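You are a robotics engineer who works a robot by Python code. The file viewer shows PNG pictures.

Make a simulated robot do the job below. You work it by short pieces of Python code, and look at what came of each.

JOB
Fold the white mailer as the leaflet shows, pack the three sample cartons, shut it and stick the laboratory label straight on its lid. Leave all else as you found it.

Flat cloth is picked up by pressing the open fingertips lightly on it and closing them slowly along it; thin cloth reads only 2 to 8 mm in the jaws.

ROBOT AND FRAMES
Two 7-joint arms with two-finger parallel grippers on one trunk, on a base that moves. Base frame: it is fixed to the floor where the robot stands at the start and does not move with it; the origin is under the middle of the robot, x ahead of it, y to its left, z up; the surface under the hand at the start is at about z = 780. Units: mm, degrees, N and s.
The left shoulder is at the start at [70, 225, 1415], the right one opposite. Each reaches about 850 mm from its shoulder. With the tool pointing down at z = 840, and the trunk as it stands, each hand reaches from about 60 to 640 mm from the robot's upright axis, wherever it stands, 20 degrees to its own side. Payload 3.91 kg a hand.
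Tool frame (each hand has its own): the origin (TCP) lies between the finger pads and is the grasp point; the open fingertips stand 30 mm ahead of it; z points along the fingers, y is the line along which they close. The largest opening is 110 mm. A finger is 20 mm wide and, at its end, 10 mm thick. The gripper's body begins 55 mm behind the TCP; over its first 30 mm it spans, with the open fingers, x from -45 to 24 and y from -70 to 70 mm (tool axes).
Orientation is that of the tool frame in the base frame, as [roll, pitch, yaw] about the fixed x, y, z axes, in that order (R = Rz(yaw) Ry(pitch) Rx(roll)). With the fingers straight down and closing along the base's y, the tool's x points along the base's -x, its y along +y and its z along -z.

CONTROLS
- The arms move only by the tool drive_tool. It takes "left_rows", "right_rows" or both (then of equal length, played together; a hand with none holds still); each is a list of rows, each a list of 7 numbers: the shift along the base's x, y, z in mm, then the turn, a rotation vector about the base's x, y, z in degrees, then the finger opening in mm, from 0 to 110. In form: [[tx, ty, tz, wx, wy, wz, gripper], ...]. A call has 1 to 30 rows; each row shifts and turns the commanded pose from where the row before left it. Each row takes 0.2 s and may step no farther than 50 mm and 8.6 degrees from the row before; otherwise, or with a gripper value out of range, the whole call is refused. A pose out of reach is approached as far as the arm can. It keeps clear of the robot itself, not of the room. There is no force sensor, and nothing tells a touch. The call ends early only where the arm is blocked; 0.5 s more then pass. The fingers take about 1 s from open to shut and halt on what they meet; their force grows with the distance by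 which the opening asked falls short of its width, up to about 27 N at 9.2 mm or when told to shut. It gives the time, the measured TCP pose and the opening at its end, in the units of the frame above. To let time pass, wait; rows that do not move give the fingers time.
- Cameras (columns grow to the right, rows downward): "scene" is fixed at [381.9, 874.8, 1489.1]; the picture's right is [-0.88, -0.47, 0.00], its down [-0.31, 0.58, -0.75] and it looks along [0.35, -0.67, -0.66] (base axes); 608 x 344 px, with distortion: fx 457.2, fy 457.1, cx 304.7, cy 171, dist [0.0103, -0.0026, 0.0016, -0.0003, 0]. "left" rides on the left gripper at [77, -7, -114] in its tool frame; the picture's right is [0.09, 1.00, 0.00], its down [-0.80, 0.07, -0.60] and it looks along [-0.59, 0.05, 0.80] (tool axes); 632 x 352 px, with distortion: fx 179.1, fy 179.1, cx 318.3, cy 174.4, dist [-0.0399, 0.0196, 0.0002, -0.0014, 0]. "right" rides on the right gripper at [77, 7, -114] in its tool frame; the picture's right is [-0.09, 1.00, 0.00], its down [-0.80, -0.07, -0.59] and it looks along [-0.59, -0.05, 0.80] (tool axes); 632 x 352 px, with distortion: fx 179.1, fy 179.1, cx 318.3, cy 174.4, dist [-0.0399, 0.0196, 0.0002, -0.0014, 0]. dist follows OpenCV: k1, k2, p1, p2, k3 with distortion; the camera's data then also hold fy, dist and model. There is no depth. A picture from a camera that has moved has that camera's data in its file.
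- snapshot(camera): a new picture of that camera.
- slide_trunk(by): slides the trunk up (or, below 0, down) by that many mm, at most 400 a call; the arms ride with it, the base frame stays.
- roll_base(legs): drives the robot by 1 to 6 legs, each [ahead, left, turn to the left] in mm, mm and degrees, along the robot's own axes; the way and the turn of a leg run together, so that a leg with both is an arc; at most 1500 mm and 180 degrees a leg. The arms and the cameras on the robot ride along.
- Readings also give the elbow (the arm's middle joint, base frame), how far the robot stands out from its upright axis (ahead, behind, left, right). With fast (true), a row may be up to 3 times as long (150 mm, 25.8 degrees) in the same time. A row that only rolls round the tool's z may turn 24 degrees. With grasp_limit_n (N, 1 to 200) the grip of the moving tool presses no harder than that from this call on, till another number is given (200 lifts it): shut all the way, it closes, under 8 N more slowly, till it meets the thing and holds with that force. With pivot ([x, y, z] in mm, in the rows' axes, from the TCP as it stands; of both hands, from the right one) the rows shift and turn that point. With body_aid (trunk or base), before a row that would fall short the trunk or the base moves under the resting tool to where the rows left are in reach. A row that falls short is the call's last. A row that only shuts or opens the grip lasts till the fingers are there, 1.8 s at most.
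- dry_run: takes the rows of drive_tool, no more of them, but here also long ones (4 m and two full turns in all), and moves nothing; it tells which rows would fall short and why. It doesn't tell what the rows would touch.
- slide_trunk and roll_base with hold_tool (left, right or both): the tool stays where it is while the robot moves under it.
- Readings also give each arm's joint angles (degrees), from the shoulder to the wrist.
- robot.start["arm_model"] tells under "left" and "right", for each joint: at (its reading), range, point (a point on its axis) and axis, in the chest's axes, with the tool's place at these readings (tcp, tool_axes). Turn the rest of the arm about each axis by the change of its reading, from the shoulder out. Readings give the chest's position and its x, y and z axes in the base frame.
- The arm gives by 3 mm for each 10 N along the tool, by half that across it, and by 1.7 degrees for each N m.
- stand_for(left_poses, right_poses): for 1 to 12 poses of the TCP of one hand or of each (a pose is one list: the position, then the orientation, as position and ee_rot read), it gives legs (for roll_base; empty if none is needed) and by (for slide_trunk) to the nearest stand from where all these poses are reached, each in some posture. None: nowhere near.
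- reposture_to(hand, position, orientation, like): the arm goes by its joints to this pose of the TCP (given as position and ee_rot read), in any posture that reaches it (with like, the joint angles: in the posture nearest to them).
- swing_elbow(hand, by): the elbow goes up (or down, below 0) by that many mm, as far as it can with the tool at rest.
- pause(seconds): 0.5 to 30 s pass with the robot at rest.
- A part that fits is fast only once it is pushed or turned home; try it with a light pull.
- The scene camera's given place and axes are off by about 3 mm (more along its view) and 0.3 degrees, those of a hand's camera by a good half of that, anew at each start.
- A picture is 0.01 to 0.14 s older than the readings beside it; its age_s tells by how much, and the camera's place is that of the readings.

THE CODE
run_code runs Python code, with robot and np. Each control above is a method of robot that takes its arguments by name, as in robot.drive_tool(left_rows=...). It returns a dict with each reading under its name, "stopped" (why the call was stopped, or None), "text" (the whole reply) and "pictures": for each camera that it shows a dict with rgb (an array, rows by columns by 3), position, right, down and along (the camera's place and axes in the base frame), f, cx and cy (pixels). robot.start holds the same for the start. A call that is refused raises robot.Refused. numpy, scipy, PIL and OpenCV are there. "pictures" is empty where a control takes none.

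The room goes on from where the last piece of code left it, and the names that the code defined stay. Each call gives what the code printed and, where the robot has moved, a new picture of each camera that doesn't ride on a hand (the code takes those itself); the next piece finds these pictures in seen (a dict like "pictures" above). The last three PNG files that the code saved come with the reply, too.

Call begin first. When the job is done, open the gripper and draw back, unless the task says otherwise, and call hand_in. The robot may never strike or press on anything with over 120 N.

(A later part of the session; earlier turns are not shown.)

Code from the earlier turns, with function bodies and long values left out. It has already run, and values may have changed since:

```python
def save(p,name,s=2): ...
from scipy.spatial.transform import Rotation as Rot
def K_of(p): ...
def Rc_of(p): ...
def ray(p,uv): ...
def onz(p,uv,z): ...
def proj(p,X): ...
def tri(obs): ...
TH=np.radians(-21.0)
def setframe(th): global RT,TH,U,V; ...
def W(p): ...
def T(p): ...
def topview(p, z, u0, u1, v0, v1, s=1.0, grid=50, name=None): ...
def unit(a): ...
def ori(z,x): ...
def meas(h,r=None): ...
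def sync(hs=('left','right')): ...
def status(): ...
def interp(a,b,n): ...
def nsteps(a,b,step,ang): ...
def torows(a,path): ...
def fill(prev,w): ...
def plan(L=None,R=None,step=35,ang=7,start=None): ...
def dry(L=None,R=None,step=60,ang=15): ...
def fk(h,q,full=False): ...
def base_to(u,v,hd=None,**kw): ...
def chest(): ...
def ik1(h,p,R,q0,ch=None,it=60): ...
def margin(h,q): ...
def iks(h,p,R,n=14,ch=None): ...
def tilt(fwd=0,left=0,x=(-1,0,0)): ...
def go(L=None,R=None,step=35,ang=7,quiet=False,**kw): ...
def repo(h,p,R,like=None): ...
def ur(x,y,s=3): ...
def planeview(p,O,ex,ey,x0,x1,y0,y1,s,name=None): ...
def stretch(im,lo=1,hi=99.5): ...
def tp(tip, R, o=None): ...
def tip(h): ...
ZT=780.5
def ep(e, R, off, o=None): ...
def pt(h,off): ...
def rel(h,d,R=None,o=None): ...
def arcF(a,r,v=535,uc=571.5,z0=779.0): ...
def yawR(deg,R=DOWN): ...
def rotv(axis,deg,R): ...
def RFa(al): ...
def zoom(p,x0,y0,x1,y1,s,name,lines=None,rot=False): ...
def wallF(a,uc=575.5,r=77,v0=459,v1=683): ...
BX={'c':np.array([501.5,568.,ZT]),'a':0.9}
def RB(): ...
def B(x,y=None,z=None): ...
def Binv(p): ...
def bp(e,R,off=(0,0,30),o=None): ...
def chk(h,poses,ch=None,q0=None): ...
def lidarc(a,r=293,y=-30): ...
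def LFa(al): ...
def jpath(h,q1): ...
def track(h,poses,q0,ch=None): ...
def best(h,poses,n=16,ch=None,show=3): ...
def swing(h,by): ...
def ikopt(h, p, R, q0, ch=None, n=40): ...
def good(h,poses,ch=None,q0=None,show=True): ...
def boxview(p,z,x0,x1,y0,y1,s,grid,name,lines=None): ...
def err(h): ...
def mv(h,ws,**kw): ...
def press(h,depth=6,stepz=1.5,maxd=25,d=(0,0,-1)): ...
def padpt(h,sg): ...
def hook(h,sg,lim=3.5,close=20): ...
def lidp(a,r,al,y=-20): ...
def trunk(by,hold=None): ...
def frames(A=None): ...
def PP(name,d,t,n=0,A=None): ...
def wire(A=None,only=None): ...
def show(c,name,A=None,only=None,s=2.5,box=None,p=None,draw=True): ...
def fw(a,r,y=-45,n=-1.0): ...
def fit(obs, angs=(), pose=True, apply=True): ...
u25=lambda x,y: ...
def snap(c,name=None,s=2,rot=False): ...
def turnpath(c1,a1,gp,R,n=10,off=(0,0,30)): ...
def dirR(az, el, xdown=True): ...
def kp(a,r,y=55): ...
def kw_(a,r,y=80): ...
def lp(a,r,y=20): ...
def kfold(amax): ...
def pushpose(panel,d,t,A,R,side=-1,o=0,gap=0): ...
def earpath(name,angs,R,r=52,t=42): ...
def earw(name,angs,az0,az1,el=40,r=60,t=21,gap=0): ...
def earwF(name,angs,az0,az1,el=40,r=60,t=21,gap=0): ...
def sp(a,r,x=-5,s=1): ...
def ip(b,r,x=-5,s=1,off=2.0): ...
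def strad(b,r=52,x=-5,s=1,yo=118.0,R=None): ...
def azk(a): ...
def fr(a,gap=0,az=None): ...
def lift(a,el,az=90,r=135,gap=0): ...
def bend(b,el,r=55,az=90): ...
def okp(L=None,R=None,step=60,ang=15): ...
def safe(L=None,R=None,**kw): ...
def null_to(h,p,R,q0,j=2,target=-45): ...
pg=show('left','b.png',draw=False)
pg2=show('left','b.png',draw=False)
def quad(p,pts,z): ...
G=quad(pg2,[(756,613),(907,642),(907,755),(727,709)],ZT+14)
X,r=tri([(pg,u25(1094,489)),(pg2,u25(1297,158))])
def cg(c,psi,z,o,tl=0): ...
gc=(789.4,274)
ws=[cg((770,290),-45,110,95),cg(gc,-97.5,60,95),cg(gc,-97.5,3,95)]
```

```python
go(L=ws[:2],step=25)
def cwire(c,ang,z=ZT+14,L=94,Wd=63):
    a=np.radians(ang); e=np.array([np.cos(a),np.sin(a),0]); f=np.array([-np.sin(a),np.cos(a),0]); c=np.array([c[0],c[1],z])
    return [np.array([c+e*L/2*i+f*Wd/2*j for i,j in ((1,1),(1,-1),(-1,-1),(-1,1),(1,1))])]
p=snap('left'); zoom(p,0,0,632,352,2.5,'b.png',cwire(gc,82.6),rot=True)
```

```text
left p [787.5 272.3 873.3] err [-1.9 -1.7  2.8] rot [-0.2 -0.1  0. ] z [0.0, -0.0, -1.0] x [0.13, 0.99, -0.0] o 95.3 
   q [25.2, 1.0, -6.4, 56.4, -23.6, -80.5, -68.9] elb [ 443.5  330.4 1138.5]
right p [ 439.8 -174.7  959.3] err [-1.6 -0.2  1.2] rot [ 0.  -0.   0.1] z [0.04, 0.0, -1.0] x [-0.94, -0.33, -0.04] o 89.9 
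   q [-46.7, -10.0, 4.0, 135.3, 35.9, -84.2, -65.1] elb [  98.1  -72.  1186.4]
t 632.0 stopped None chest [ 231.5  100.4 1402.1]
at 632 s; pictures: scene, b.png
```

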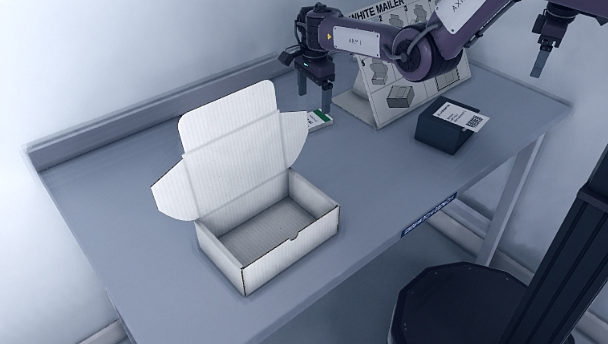

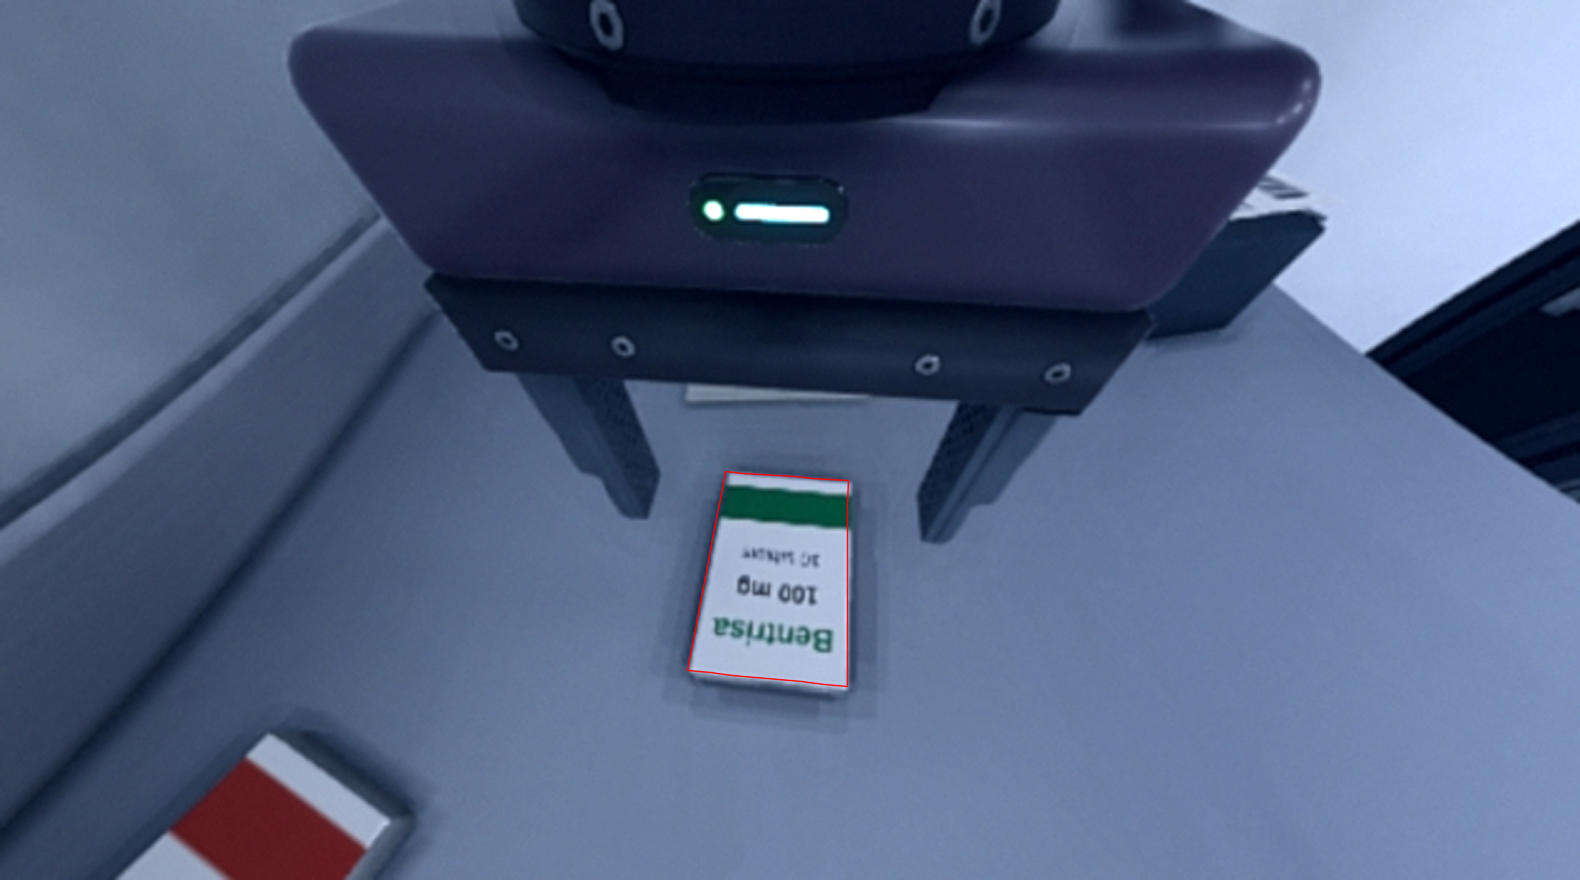

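```python
print([T(onz(p,u25(*q),ZT+14)[0]) for q in [(271,733),(390,822)]])
go(L=[cg(gc,-97.5,2,85)],step=15)
go(L=[cg(gc,-97.5,2,0)],grasp_limit_n=10)
go(L=[cg(gc,-97.5,60,0)],step=15)
p=snap('left'); zoom(p,0,0,632,352,2.5,'b.png',None,rot=True)
```

```text
[array([977.8, 331.2, 794.5]), array([922.5, 358.9, 794.5])]
left p [788.4 274.  813.5] err [-1.  0.  1.] rot [-0.2  0.   0. ] z [-0.0, -0.0, -1.0] x [0.13, 0.99, -0.0] o 85.2 
   q [30.1, 1.6, -11.2, 39.8, -19.3, -67.9, -70.7] elb [ 462.8  330.9 1153.9]
right p [ 439.8 -174.6  959.3] err [-1.7 -0.1  1.2] rot [ 0.  -0.   0.1] z [0.04, 0.0, -1.0] x [-0.94, -0.33, -0.04] o 89.9 
   q [-46.7, -10.1, 4.0, 135.3, 35.9, -84.2, -65.2] elb [  95.4  -76.7 1185.9]
t 633.9 stopped None chest [ 231.7  100.5 1402.1]
left p [787.2 274.1 814.9] err [-2.2  0.1  2.4] rot [-0.2 -0.1  0. ] z [0.0, -0.0, -1.0] x [0.13, 0.99, -0.0] o 60.8 
   q [30.0, 1.7, -11.3, 40.0, -19.4, -67.9, -70.5] elb [ 465.2  332.7 1153.1]
right p [ 441.1 -174.3  958.6] err [-0.4  0.2  0.5] rot [ 0.  -0.   0.1] z [0.04, 0.0, -1.0] x [-0.94, -0.33, -0.04] o 89.9 
   q [-46.7, -10.1, 4.0, 135.3, 35.9, -84.2, -65.2] elb [  95.4  -76.7 1185.9]
t 636.4 stopped None chest [ 231.7  100.4 1402.1]
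left p [788.2 274.2 873.7] err [-1.2  0.2  3.2] rot [-0.1 -0.1  0. ] z [0.0, -0.0, -1.0] x [0.13, 0.99, -0.0] o 60.7 
   q [25.2, 1.4, -6.5, 56.4, -25.2, -80.3, -67.4] elb [ 441.6  332.2 1139.4]
right p [ 440.9 -174.3  958.6] err [-0.5  0.2  0.5] rot [ 0.  -0.   0.1] z [0.04, 0.0, -1.0] x [-0.94, -0.33, -0.04] o 89.9 
   q [-46.7, -10.0, 4.0, 135.3, 35.9, -84.2, -65.1] elb [  98.3  -73.3 1185.8]
t 637.8 stopped None chest [ 231.4  100.6 1402.1]
at 638 s; pictures: scene, b.png
```

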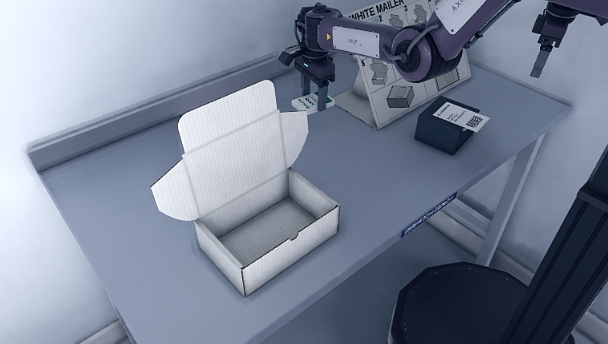

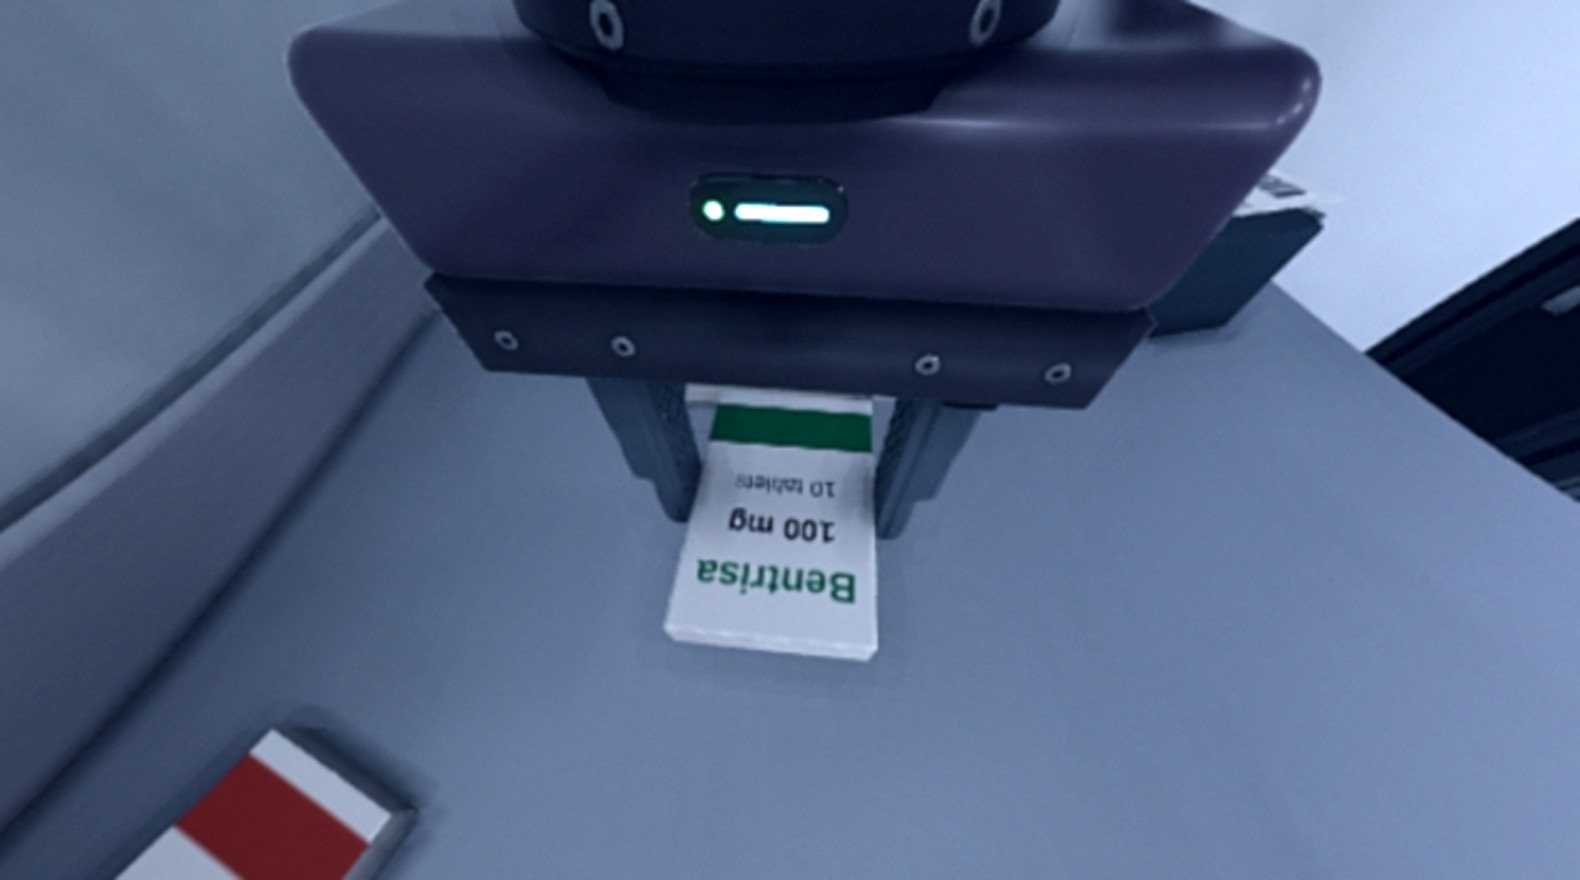

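```python
safe(L=[cg((760,290),-90,120,0),cg((680,300),-45,120,0),cg((600,325),0,120,0)],step=25,quiet=True)
base_to(130,100); base_to(130,420)
safe(L=[bp((5,43,105),yawR(0),o=0)],step=20)
pl=show('left','b.png',only=['base','F','K','IL','IR','SL','SR'])
ps=show('scene','a.png',s=4,box=(130,60,400,320))
```

```text
base [132.1  97.2] -21.2 None
base [125.7 434.1] -21.0 None
left p [550.9 649.  917.3] err [ 0.9 -4.   1.8] rot [ 0.1 -0.1  0.2] z [0.0, 0.0, -1.0] x [-1.0, -0.0, -0.0] o 60.7 
   q [48.5, 46.2, -75.5, 91.6, -72.6, -27.9, 127.5] elb [ 365.9  858.4 1258.9]
right p [337.8 157.5 958.8] err [-0.4 -2.  -0.6] rot [ 0.3 -0.1  0. ] z [0.04, 0.0, -1.0] x [-0.94, -0.33, -0.04] o 89.9 
   q [-46.8, -9.7, 3.9, 135.5, 36.0, -84.4, -64.9] elb [  -7.4  257.4 1187.7]
t 649.4 stopped None chest [ 129.9  432.4 1401.1]
at 649 s; pictures: scene, b.png, a.png
```

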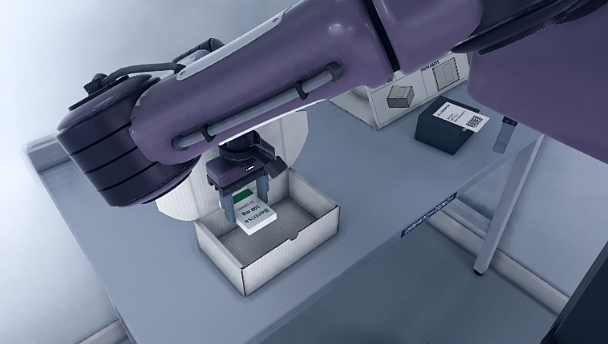

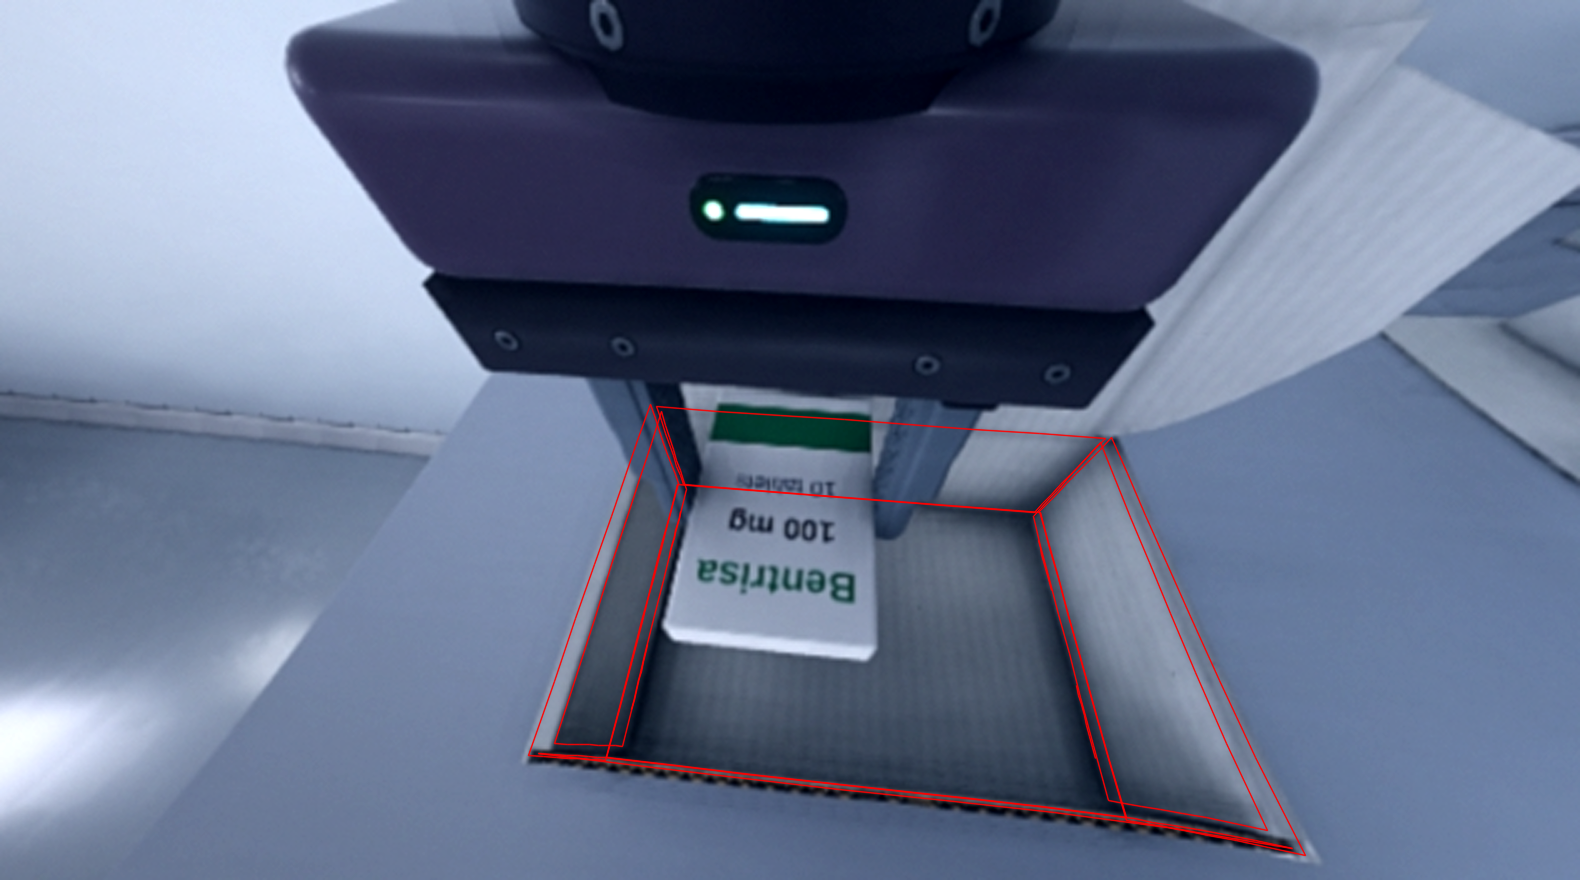

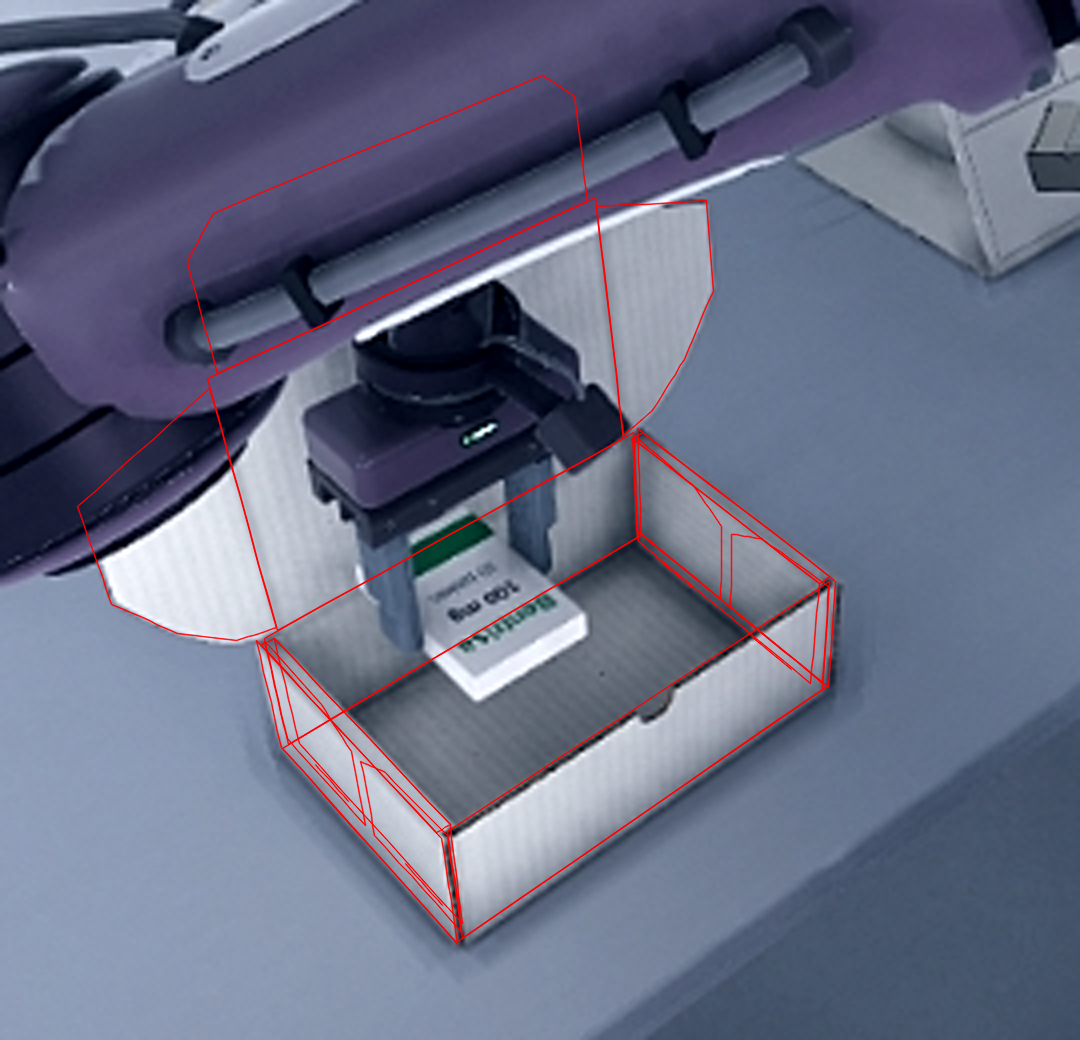

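```python
BX['c']=np.array([544,609.5,ZT])
safe(L=[bp((7,45,20),yawR(0),o=0)],step=15,quiet=True)
go(L=[bp((7,45,6),yawR(0),o=0)],step=5)
print(Binv(tip('left')))
go(L=[bp((7,45,6),yawR(0),o=72)]*2+[bp((7,45,40),yawR(0),o=72),bp((0,45,115),yawR(0),o=80)],step=15,quiet=True)
pl=show('left','b.png',draw=False)
```

```text
left p [550.2 652.6 816.9] err [-0.8 -1.9  0.4] rot [0.1 0.  0.2] z [-0.0, 0.0, -1.0] x [-1.0, -0.0, 0.0] o 60.8 
   q [43.1, 38.7, -81.4, 74.2, -56.4, -27.0, 114.5] elb [ 367.4  827.7 1222.9]
right p [337.5 157.7 959. ] err [-0.7 -1.8 -0.4] rot [ 0.3 -0.1 -0.1] z [0.04, 0.0, -1.0] x [-0.94, -0.33, -0.04] o 89.9 
   q [-46.8, -9.8, 3.9, 135.4, 36.0, -84.3, -64.9] elb [  -4.1  256.6 1184.6]
t 652.1 stopped None chest [ 129.3  432.7 1401.6]
[ 6.2 43.2  6.4]
at 655 s; pictures: scene, b.png
```

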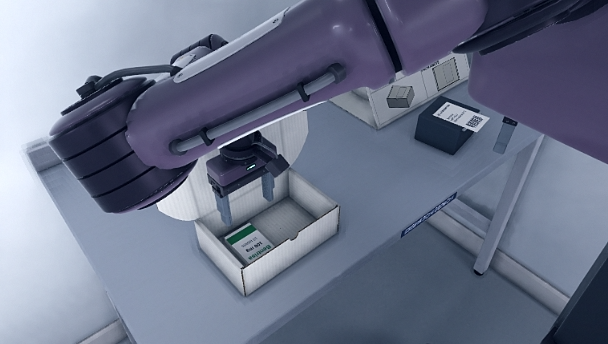

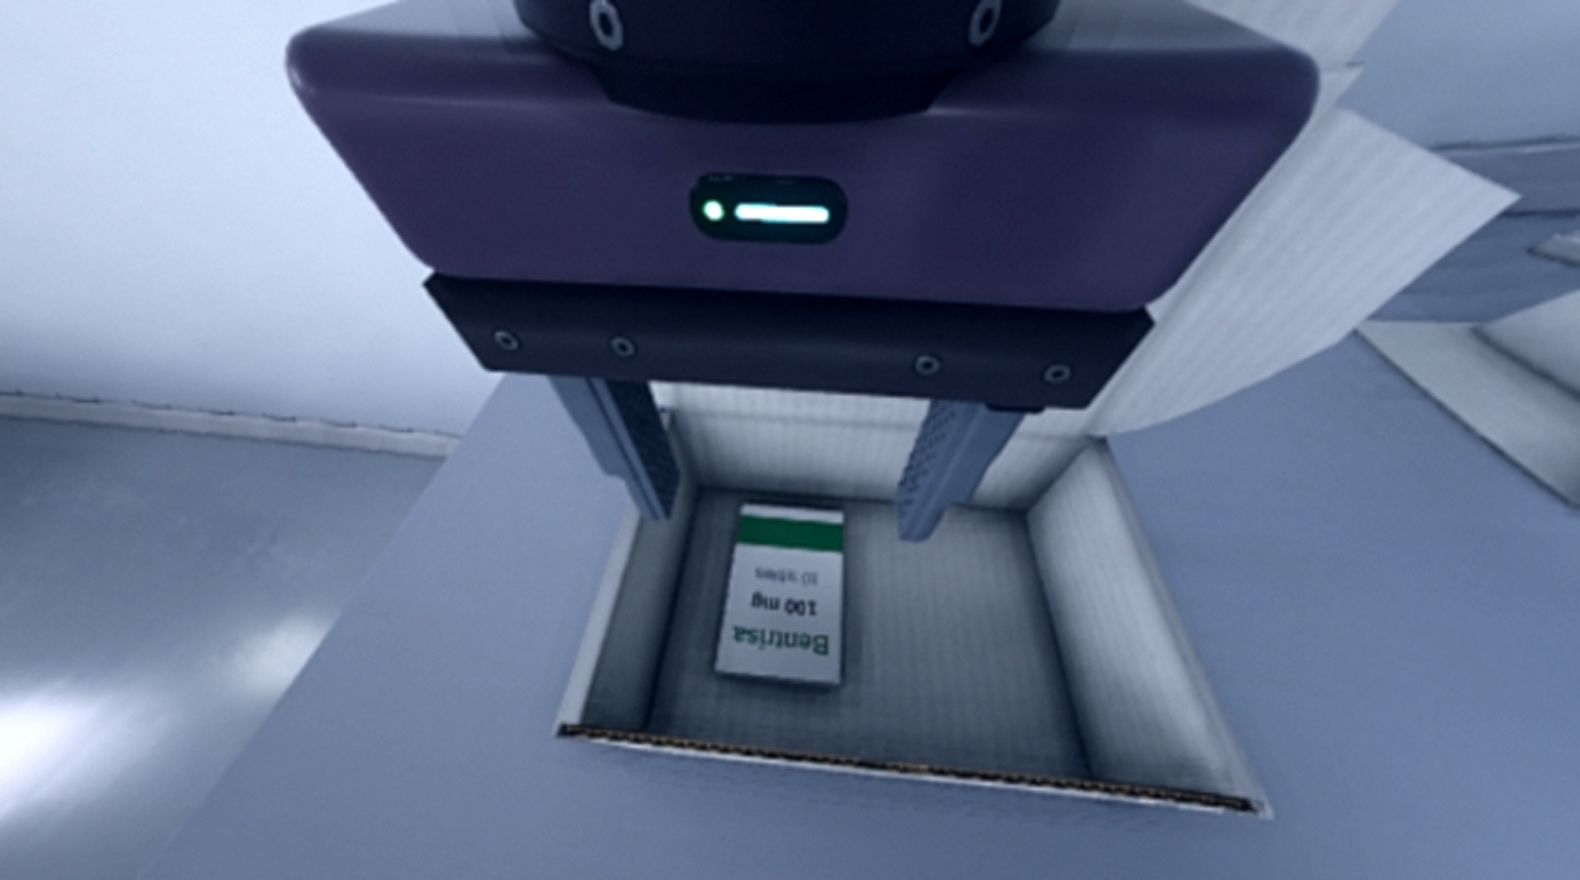

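```python
Xb=T(onz(pg,u25(297,604),ZT)[0]); print('upstand foot',Xb)
d=ray(pg,u25(294,557))[0]; o=np.array(pg['position']); dT=T(o+d)-T(o); oT=T(o); print('top',oT+dT*(Xb[0]-oT[0])/dT[0])
safe(L=[(np.array([520,660,950.]),yawR(-20),80)],quiet=True)
base_to(126,170)
base_to(126,170,hd=np.degrees(TH)-20)
safe(L=[(np.array([570,320,960.]),yawR(-70),80)])
```

```text
upstand foot [1061.1  887.7  780.5]
top [1061.1  885.   840.2]
base [128.6 172.1] -21.0 None
base [124.1 171.8] -41.0 None
left p [568.  320.7 959.5] err [-2.   0.7 -0.5] rot [-0.1 -0.1 -0.1] z [0.0, -0.0, -1.0] x [-0.34, 0.94, -0.0] o 79.9 
   q [50.5, 66.4, -78.4, 109.6, -70.5, -22.5, 77.5] elb [ 460.1  572.6 1311.5]
right p [ 229.6 -157.6  959.9] err [ 0.4 -0.4 -0.3] rot [ 0.   0.1 -0.1] z [0.04, -0.01, -1.0] x [-1.0, 0.01, -0.04] o 89.9 
   q [-46.8, -9.3, 3.8, 135.6, 36.0, -84.7, -64.6] elb [ -63.4   45.3 1182.3]
t 661.8 stopped None chest [ 128.2  172.4 1399.2]
at 662 s; pictures: scene
```

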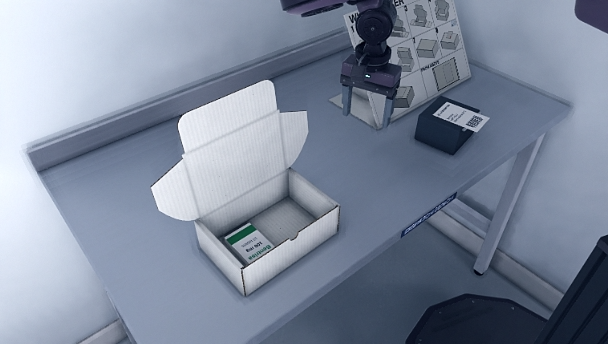

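```python
base_to(335,175,hd=np.degrees(TH)-20)
status()
rc=(970.8,386.2)
ws=[cg((880,360),-100,130,85),cg(rc,-116.6,60,85),cg(rc,-116.6,2,80)]
print(okp(L=ws))
```

```text
base [335.1 178.8] -41.2 None
left p [778.7 323.4 959.5] err [0. 0. 0.] rot [0. 0. 0.] z [0.0, -0.0, -1.0] x [-0.34, 0.94, -0.0] o 79.9 
   q [50.5, 66.4, -78.4, 109.7, -70.5, -22.5, 77.6] elb [ 670.8  576.6 1316. ]
right p [ 436.9 -155.3  959.8] err [0. 0. 0.] rot [0. 0. 0.] z [0.04, -0.01, -1.0] x [-1.0, 0.02, -0.04] o 89.9 
   q [-46.8, -9.3, 3.7, 135.7, 36.0, -84.7, -64.6] elb [ 146.3   56.3 1183.7]
t 664.2 stopped None chest [ 337.2  175.9 1399.2]
True
at 664 s; pictures: scene
```

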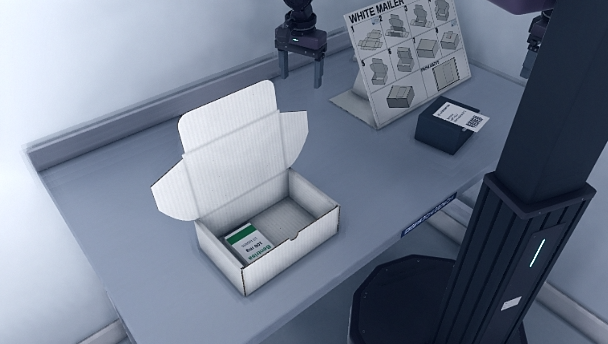

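```python
go(L=ws[:1],step=25)
go(L=ws[1:2],step=20)
p=snap('left'); zoom(p,0,0,632,352,2.5,'b.png',cwire(rc,63.4,L=92,Wd=62),rot=True)
```

```text
left p [879.1 360.5 940.7] err [-0.9  0.5  0.2] rot [-0.  -0.  -0.2] z [0.0, -0.0, -1.0] x [0.18, 0.98, 0.0] o 84.7 
   q [55.8, 60.9, -79.8, 86.0, -68.4, -14.5, 30.8] elb [ 694.5  555.8 1309.3]
right p [ 437.2 -154.9  959.8] err [0.3 0.3 0. ] rot [0. 0. 0.] z [0.04, -0.01, -1.0] x [-1.0, 0.02, -0.04] o 89.9 
   q [-46.9, -9.5, 3.8, 135.7, 36.0, -84.6, -64.7] elb [ 147.9   57.1 1184.3]
t 665.8 stopped None chest [ 337.4  175.9 1400.5]
left p [968.6 387.4 871.6] err [-2.2  1.2  1.1] rot [-0.2 -0.1  0. ] z [0.0, -0.0, -1.0] x [0.45, 0.89, -0.0] o 84.7 
   q [58.5, 42.2, -86.7, 44.5, -60.4, -3.3, -5.7] elb [ 731.4  465.9 1277.5]
right p [ 437.1 -154.4  959.9] err [0.2 0.8 0.1] rot [-0.1  0.  -0. ] z [0.04, -0.02, -1.0] x [-1.0, 0.02, -0.04] o 89.9 
   q [-47.0, -9.6, 3.8, 135.8, 36.0, -84.5, -64.8] elb [ 147.9   57.1 1184.3]
t 667.6 stopped None chest [ 337.8  176.1 1400.5]
at 668 s; pictures: scene, b.png
```

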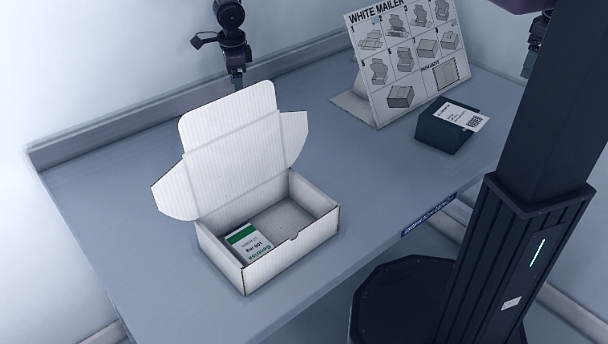

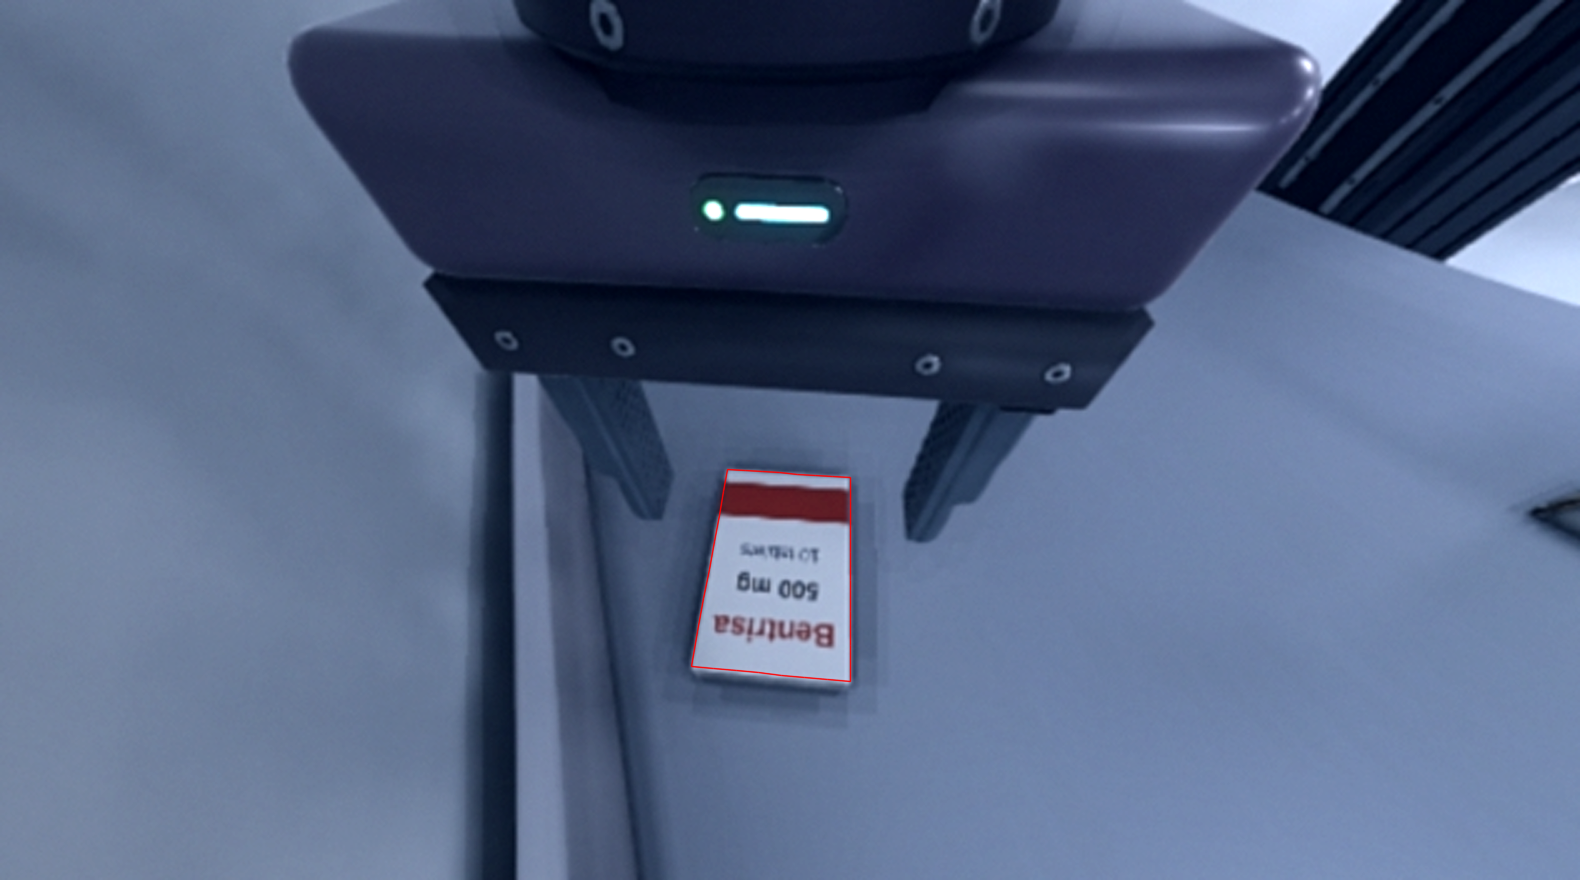

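```python
go(L=[cg(rc,-116.6,2,80)],step=15,quiet=True); print(tip('left'))
go(L=[cg(rc,-116.6,2,0)],grasp_limit_n=10)
safe(L=[cg(rc,-116.6,60,0),cg((880,350),-100,130,0),cg((780,310),-70,140,0)],step=20)
p=snap('left'); zoom(p,0,0,632,352,2.5,'b.png',None,rot=True)
```

```text
[972.  388.1 783.1]
left p [972.  387.5 812.8] err [1.2 1.3 0.3] rot [-0.2  0.1 -0.1] z [-0.0, -0.0, -1.0] x [0.45, 0.89, -0.0] o 60.7 
   q [55.6, 24.0, -96.8, 13.1, -53.9, 11.7, -11.6] elb [ 734.   379.7 1239.4]
right p [ 437.6 -155.2  959.6] err [ 0.7  0.1 -0.2] rot [0. 0. 0.] z [0.04, -0.01, -1.0] x [-1.0, 0.02, -0.04] o 89.9 
   q [-47.0, -9.5, 3.8, 135.8, 36.0, -84.6, -64.7] elb [ 147.9   57.1 1184.3]
t 671.5 stopped None chest [ 336.3  175.5 1398.3]
left p [779.6 308.4 950.4] err [-0.4 -1.6 -0.1] rot [ 0.2 -0.  -0.1] z [0.0, 0.0, -1.0] x [-0.34, 0.94, 0.0] o 60.7 
   q [49.4, 63.0, -77.3, 107.6, -71.5, -23.9, 78.7] elb [ 677.7  563.8 1302.6]
right p [ 437.5 -155.1  959.6] err [ 0.6  0.1 -0.2] rot [0. 0. 0.] z [0.04, -0.01, -1.0] x [-1.0, 0.02, -0.04] o 89.9 
   q [-46.9, -8.9, 3.6, 135.9, 36.1, -84.9, -64.2] elb [ 146.3   55.6 1180. ]
t 675.2 stopped None chest [ 335.7  176.6 1397.3]
at 675 s; pictures: scene, b.png
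```

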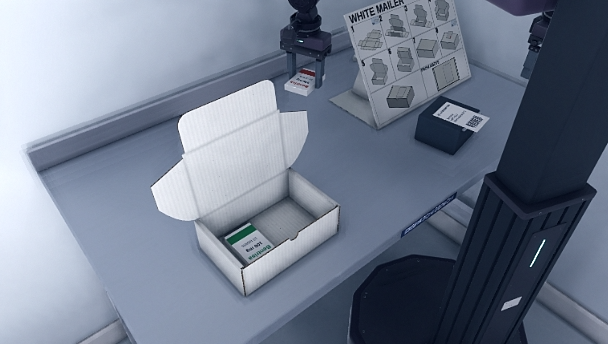

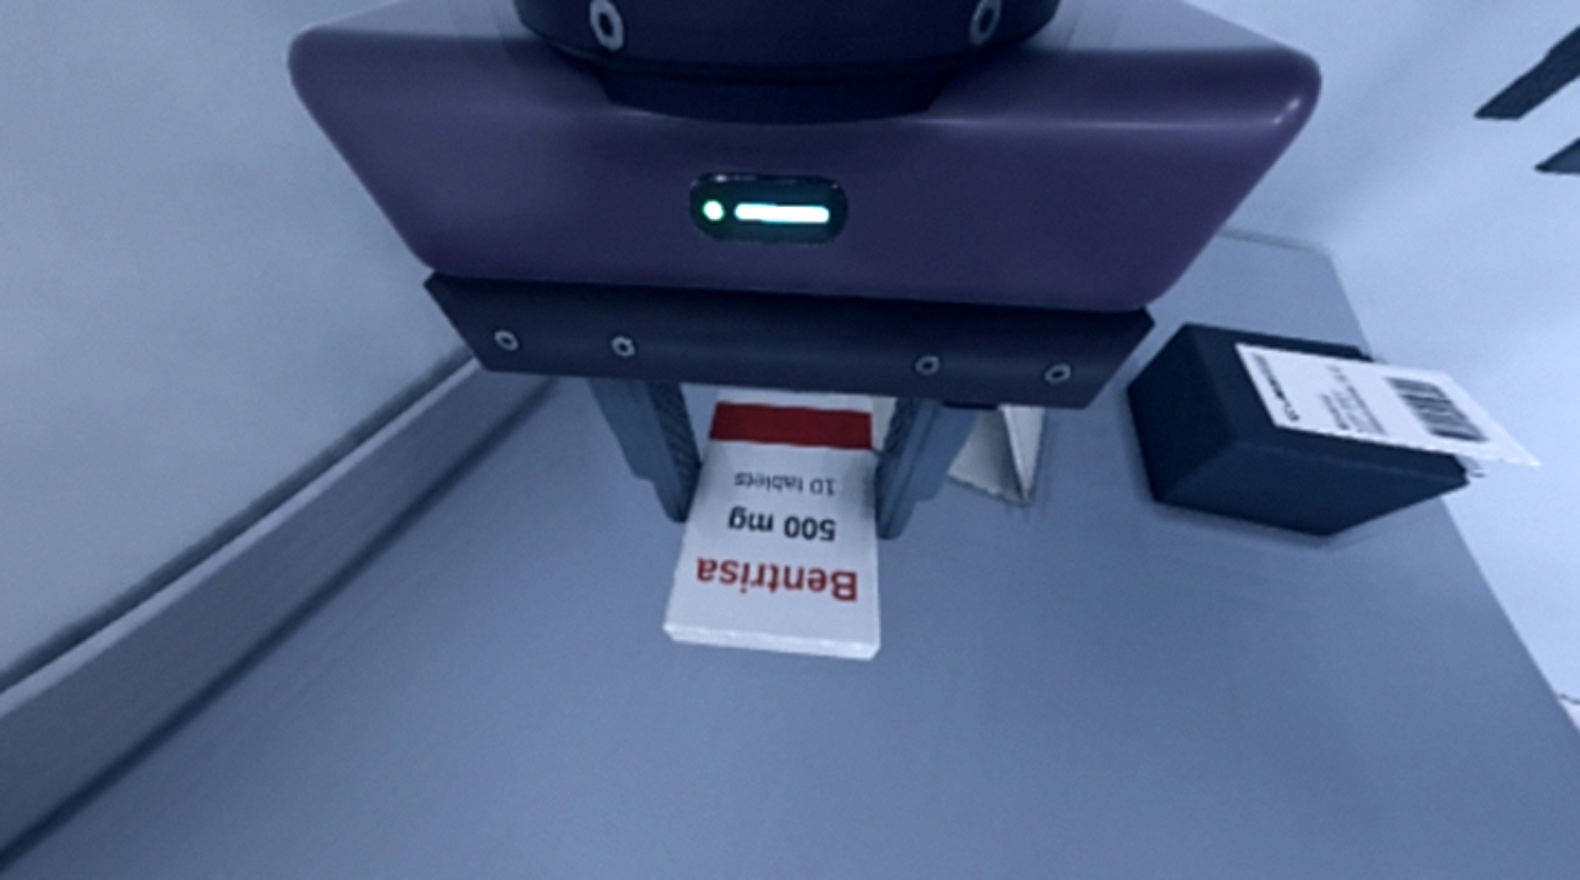

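```python
base_to(100,175,hd=np.degrees(TH)-20)
base_to(100,175)
base_to(126,350)
safe(L=[bp((-10,-20,115),yawR(-15),o=0),bp((6,-42,105),yawR(0),o=0)],step=20)
pl=show('left','b.png',only=['base','F','K','IL','IR','SL','SR'])
```

```text
base [ 99.  172.6] -40.9 None
base [ 95.4 174. ] -20.8 None
base [126.6 346.1] -20.7 None
left p [552.5 566.8 915.3] err [ 2.5 -0.7 -0.2] rot [-0.2 -0.   0.1] z [0.0, -0.0, -1.0] x [-1.0, -0.0, 0.0] o 60.7 
   q [46.4, 45.5, -72.2, 91.4, -74.1, -29.2, 126.6] elb [ 363.1  776.9 1249.7]
right p [340.2  74.8 959. ] err [ 0.5 -0.1 -0.2] rot [0.1 0.1 0. ] z [0.04, 0.0, -1.0] x [-0.94, -0.33, -0.04] o 89.9 
   q [-47.0, -9.0, 3.6, 136.0, 36.1, -84.9, -64.3] elb [  -5.3  173.6 1181.1]
t 683.5 stopped None chest [ 132.3  351.7 1399.2]
at 683 s; pictures: scene, b.png
```

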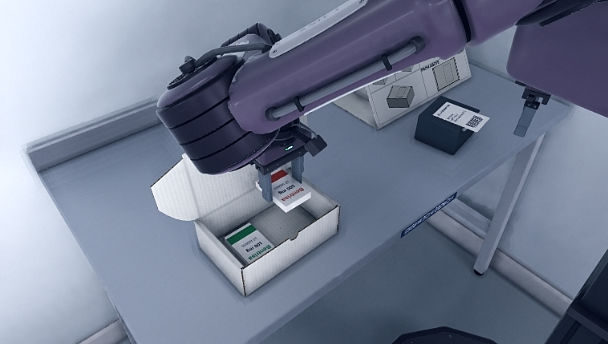

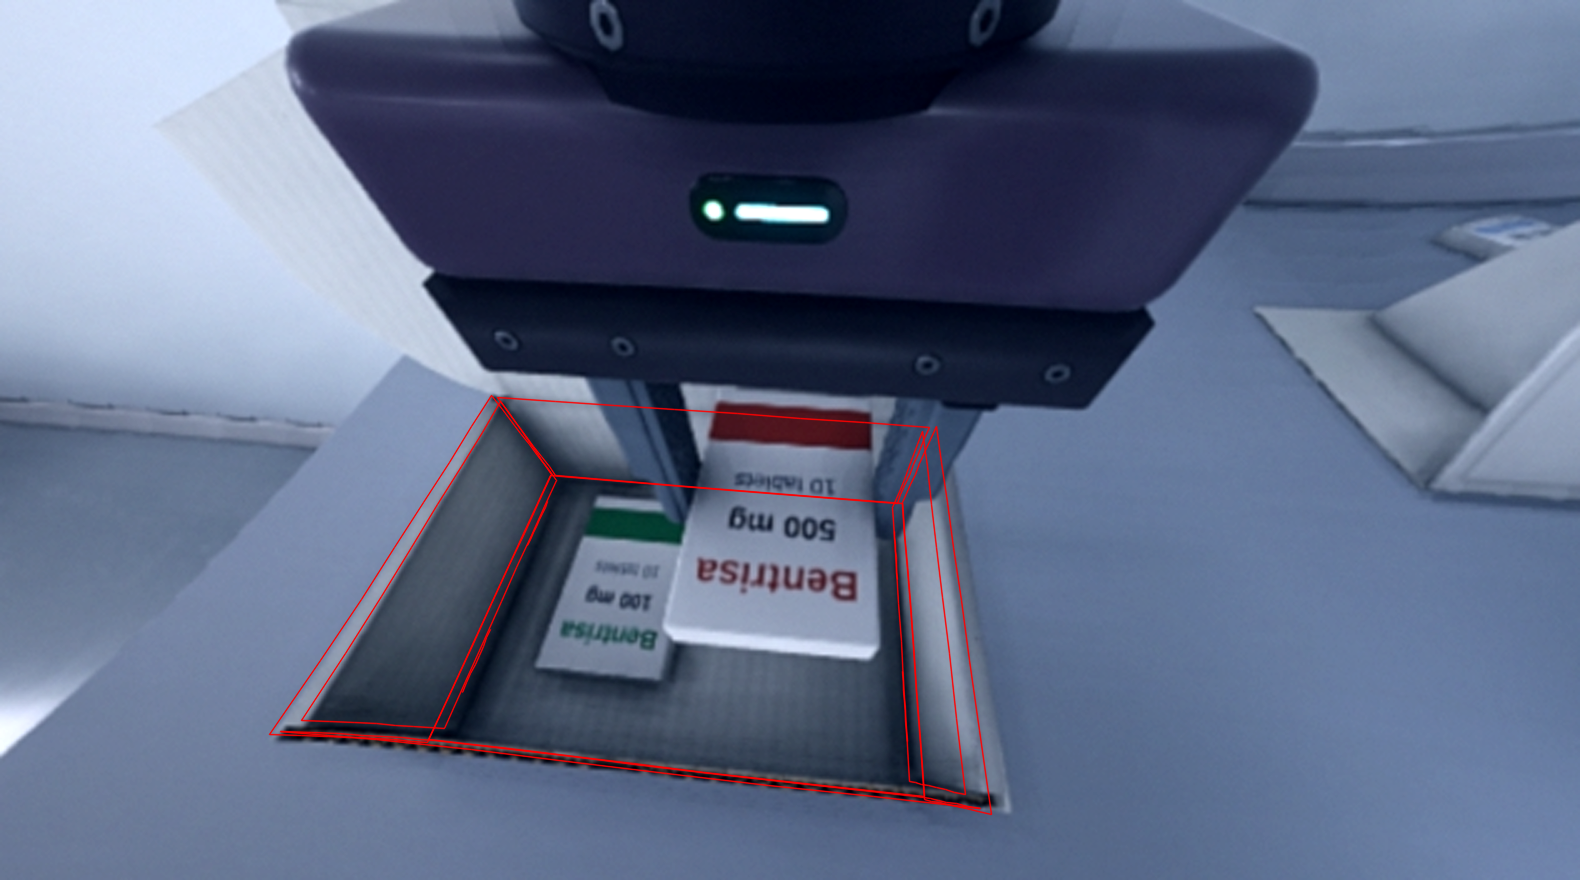

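```python
safe(L=[bp((5,-44,22),yawR(0),o=0)],step=15,quiet=True)
go(L=[bp((5,-44,5),yawR(0),o=0)],step=5,quiet=True)
print(Binv(tip('left')))
go(L=[bp((5,-44,5),yawR(0),o=71)]*2+[bp((5,-44,40),yawR(0),o=71),bp((0,-30,115),yawR(0),o=80)],step=15,quiet=True)
pl=show('left','b.png',draw=False)
```

```text
[  5.1 -43.8   6.2]
at 689 s; pictures: scene, b.png
```

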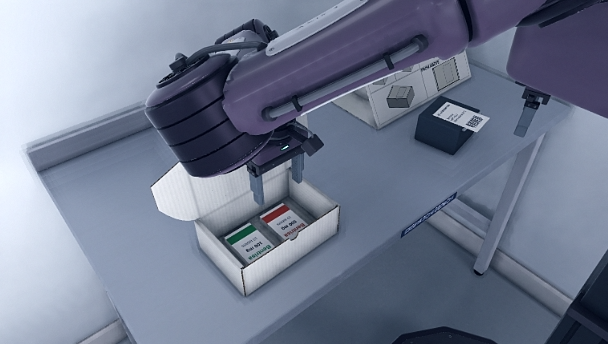

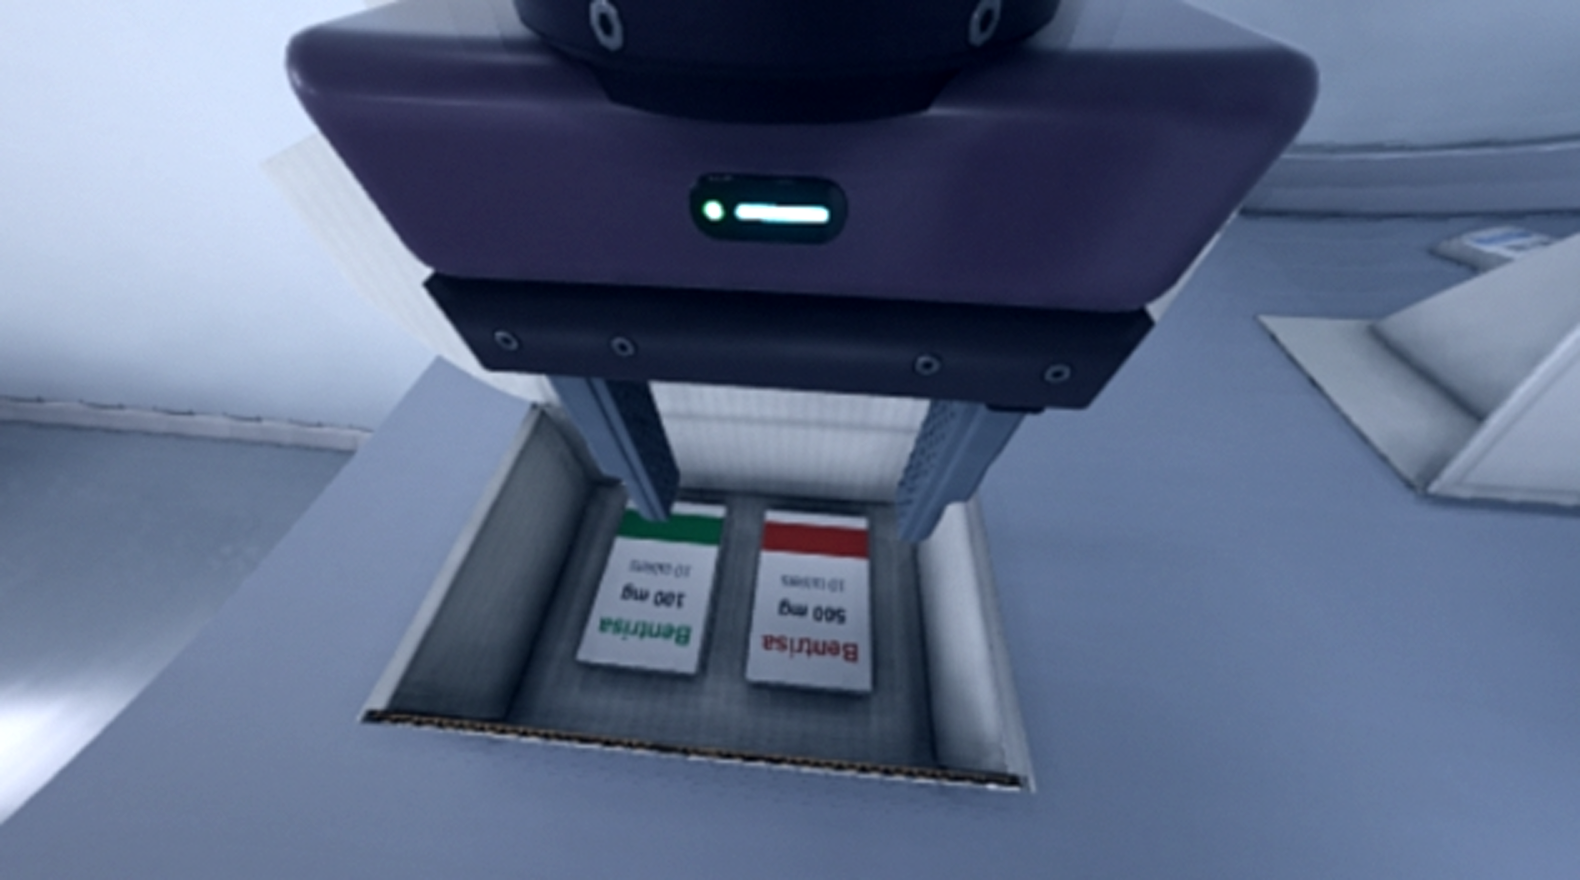

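```python
ps=snap('scene')
zoom(ps,408,150,608,344,5,'a.png')
for q in [(470,243),(520,287),(590,340)]: print(T(onz(ps,np.array(q,float),0)[0]))
print(T(onz(ps,np.array([573.,106]),ZT)[0]))
for z in (2,150):
    w=cg((922,-100),-160,z,85)
    r=robot.stand_for(left_poses=[[*map(float,W(w[0])),*map(float,Rot.from_matrix(RT@w[1]).as_euler('xyz',degrees=True))]])
    print(r['text'])
```

```text
[ 528.3 -389.3    0. ]
[ 278.6 -346.4    0. ]
[   7.9 -329.4    0. ]
[ 369.6 -332.1  780.5]
legs: [[225.0, -300.0, 0.0], [0.0, 0.0, -30.0]]
by: -300.0
legs: [[225.0, -300.0, 0.0], [0.0, 0.0, -30.0]]
by: -100.0
at 689 s; pictures: scene, a.png
```

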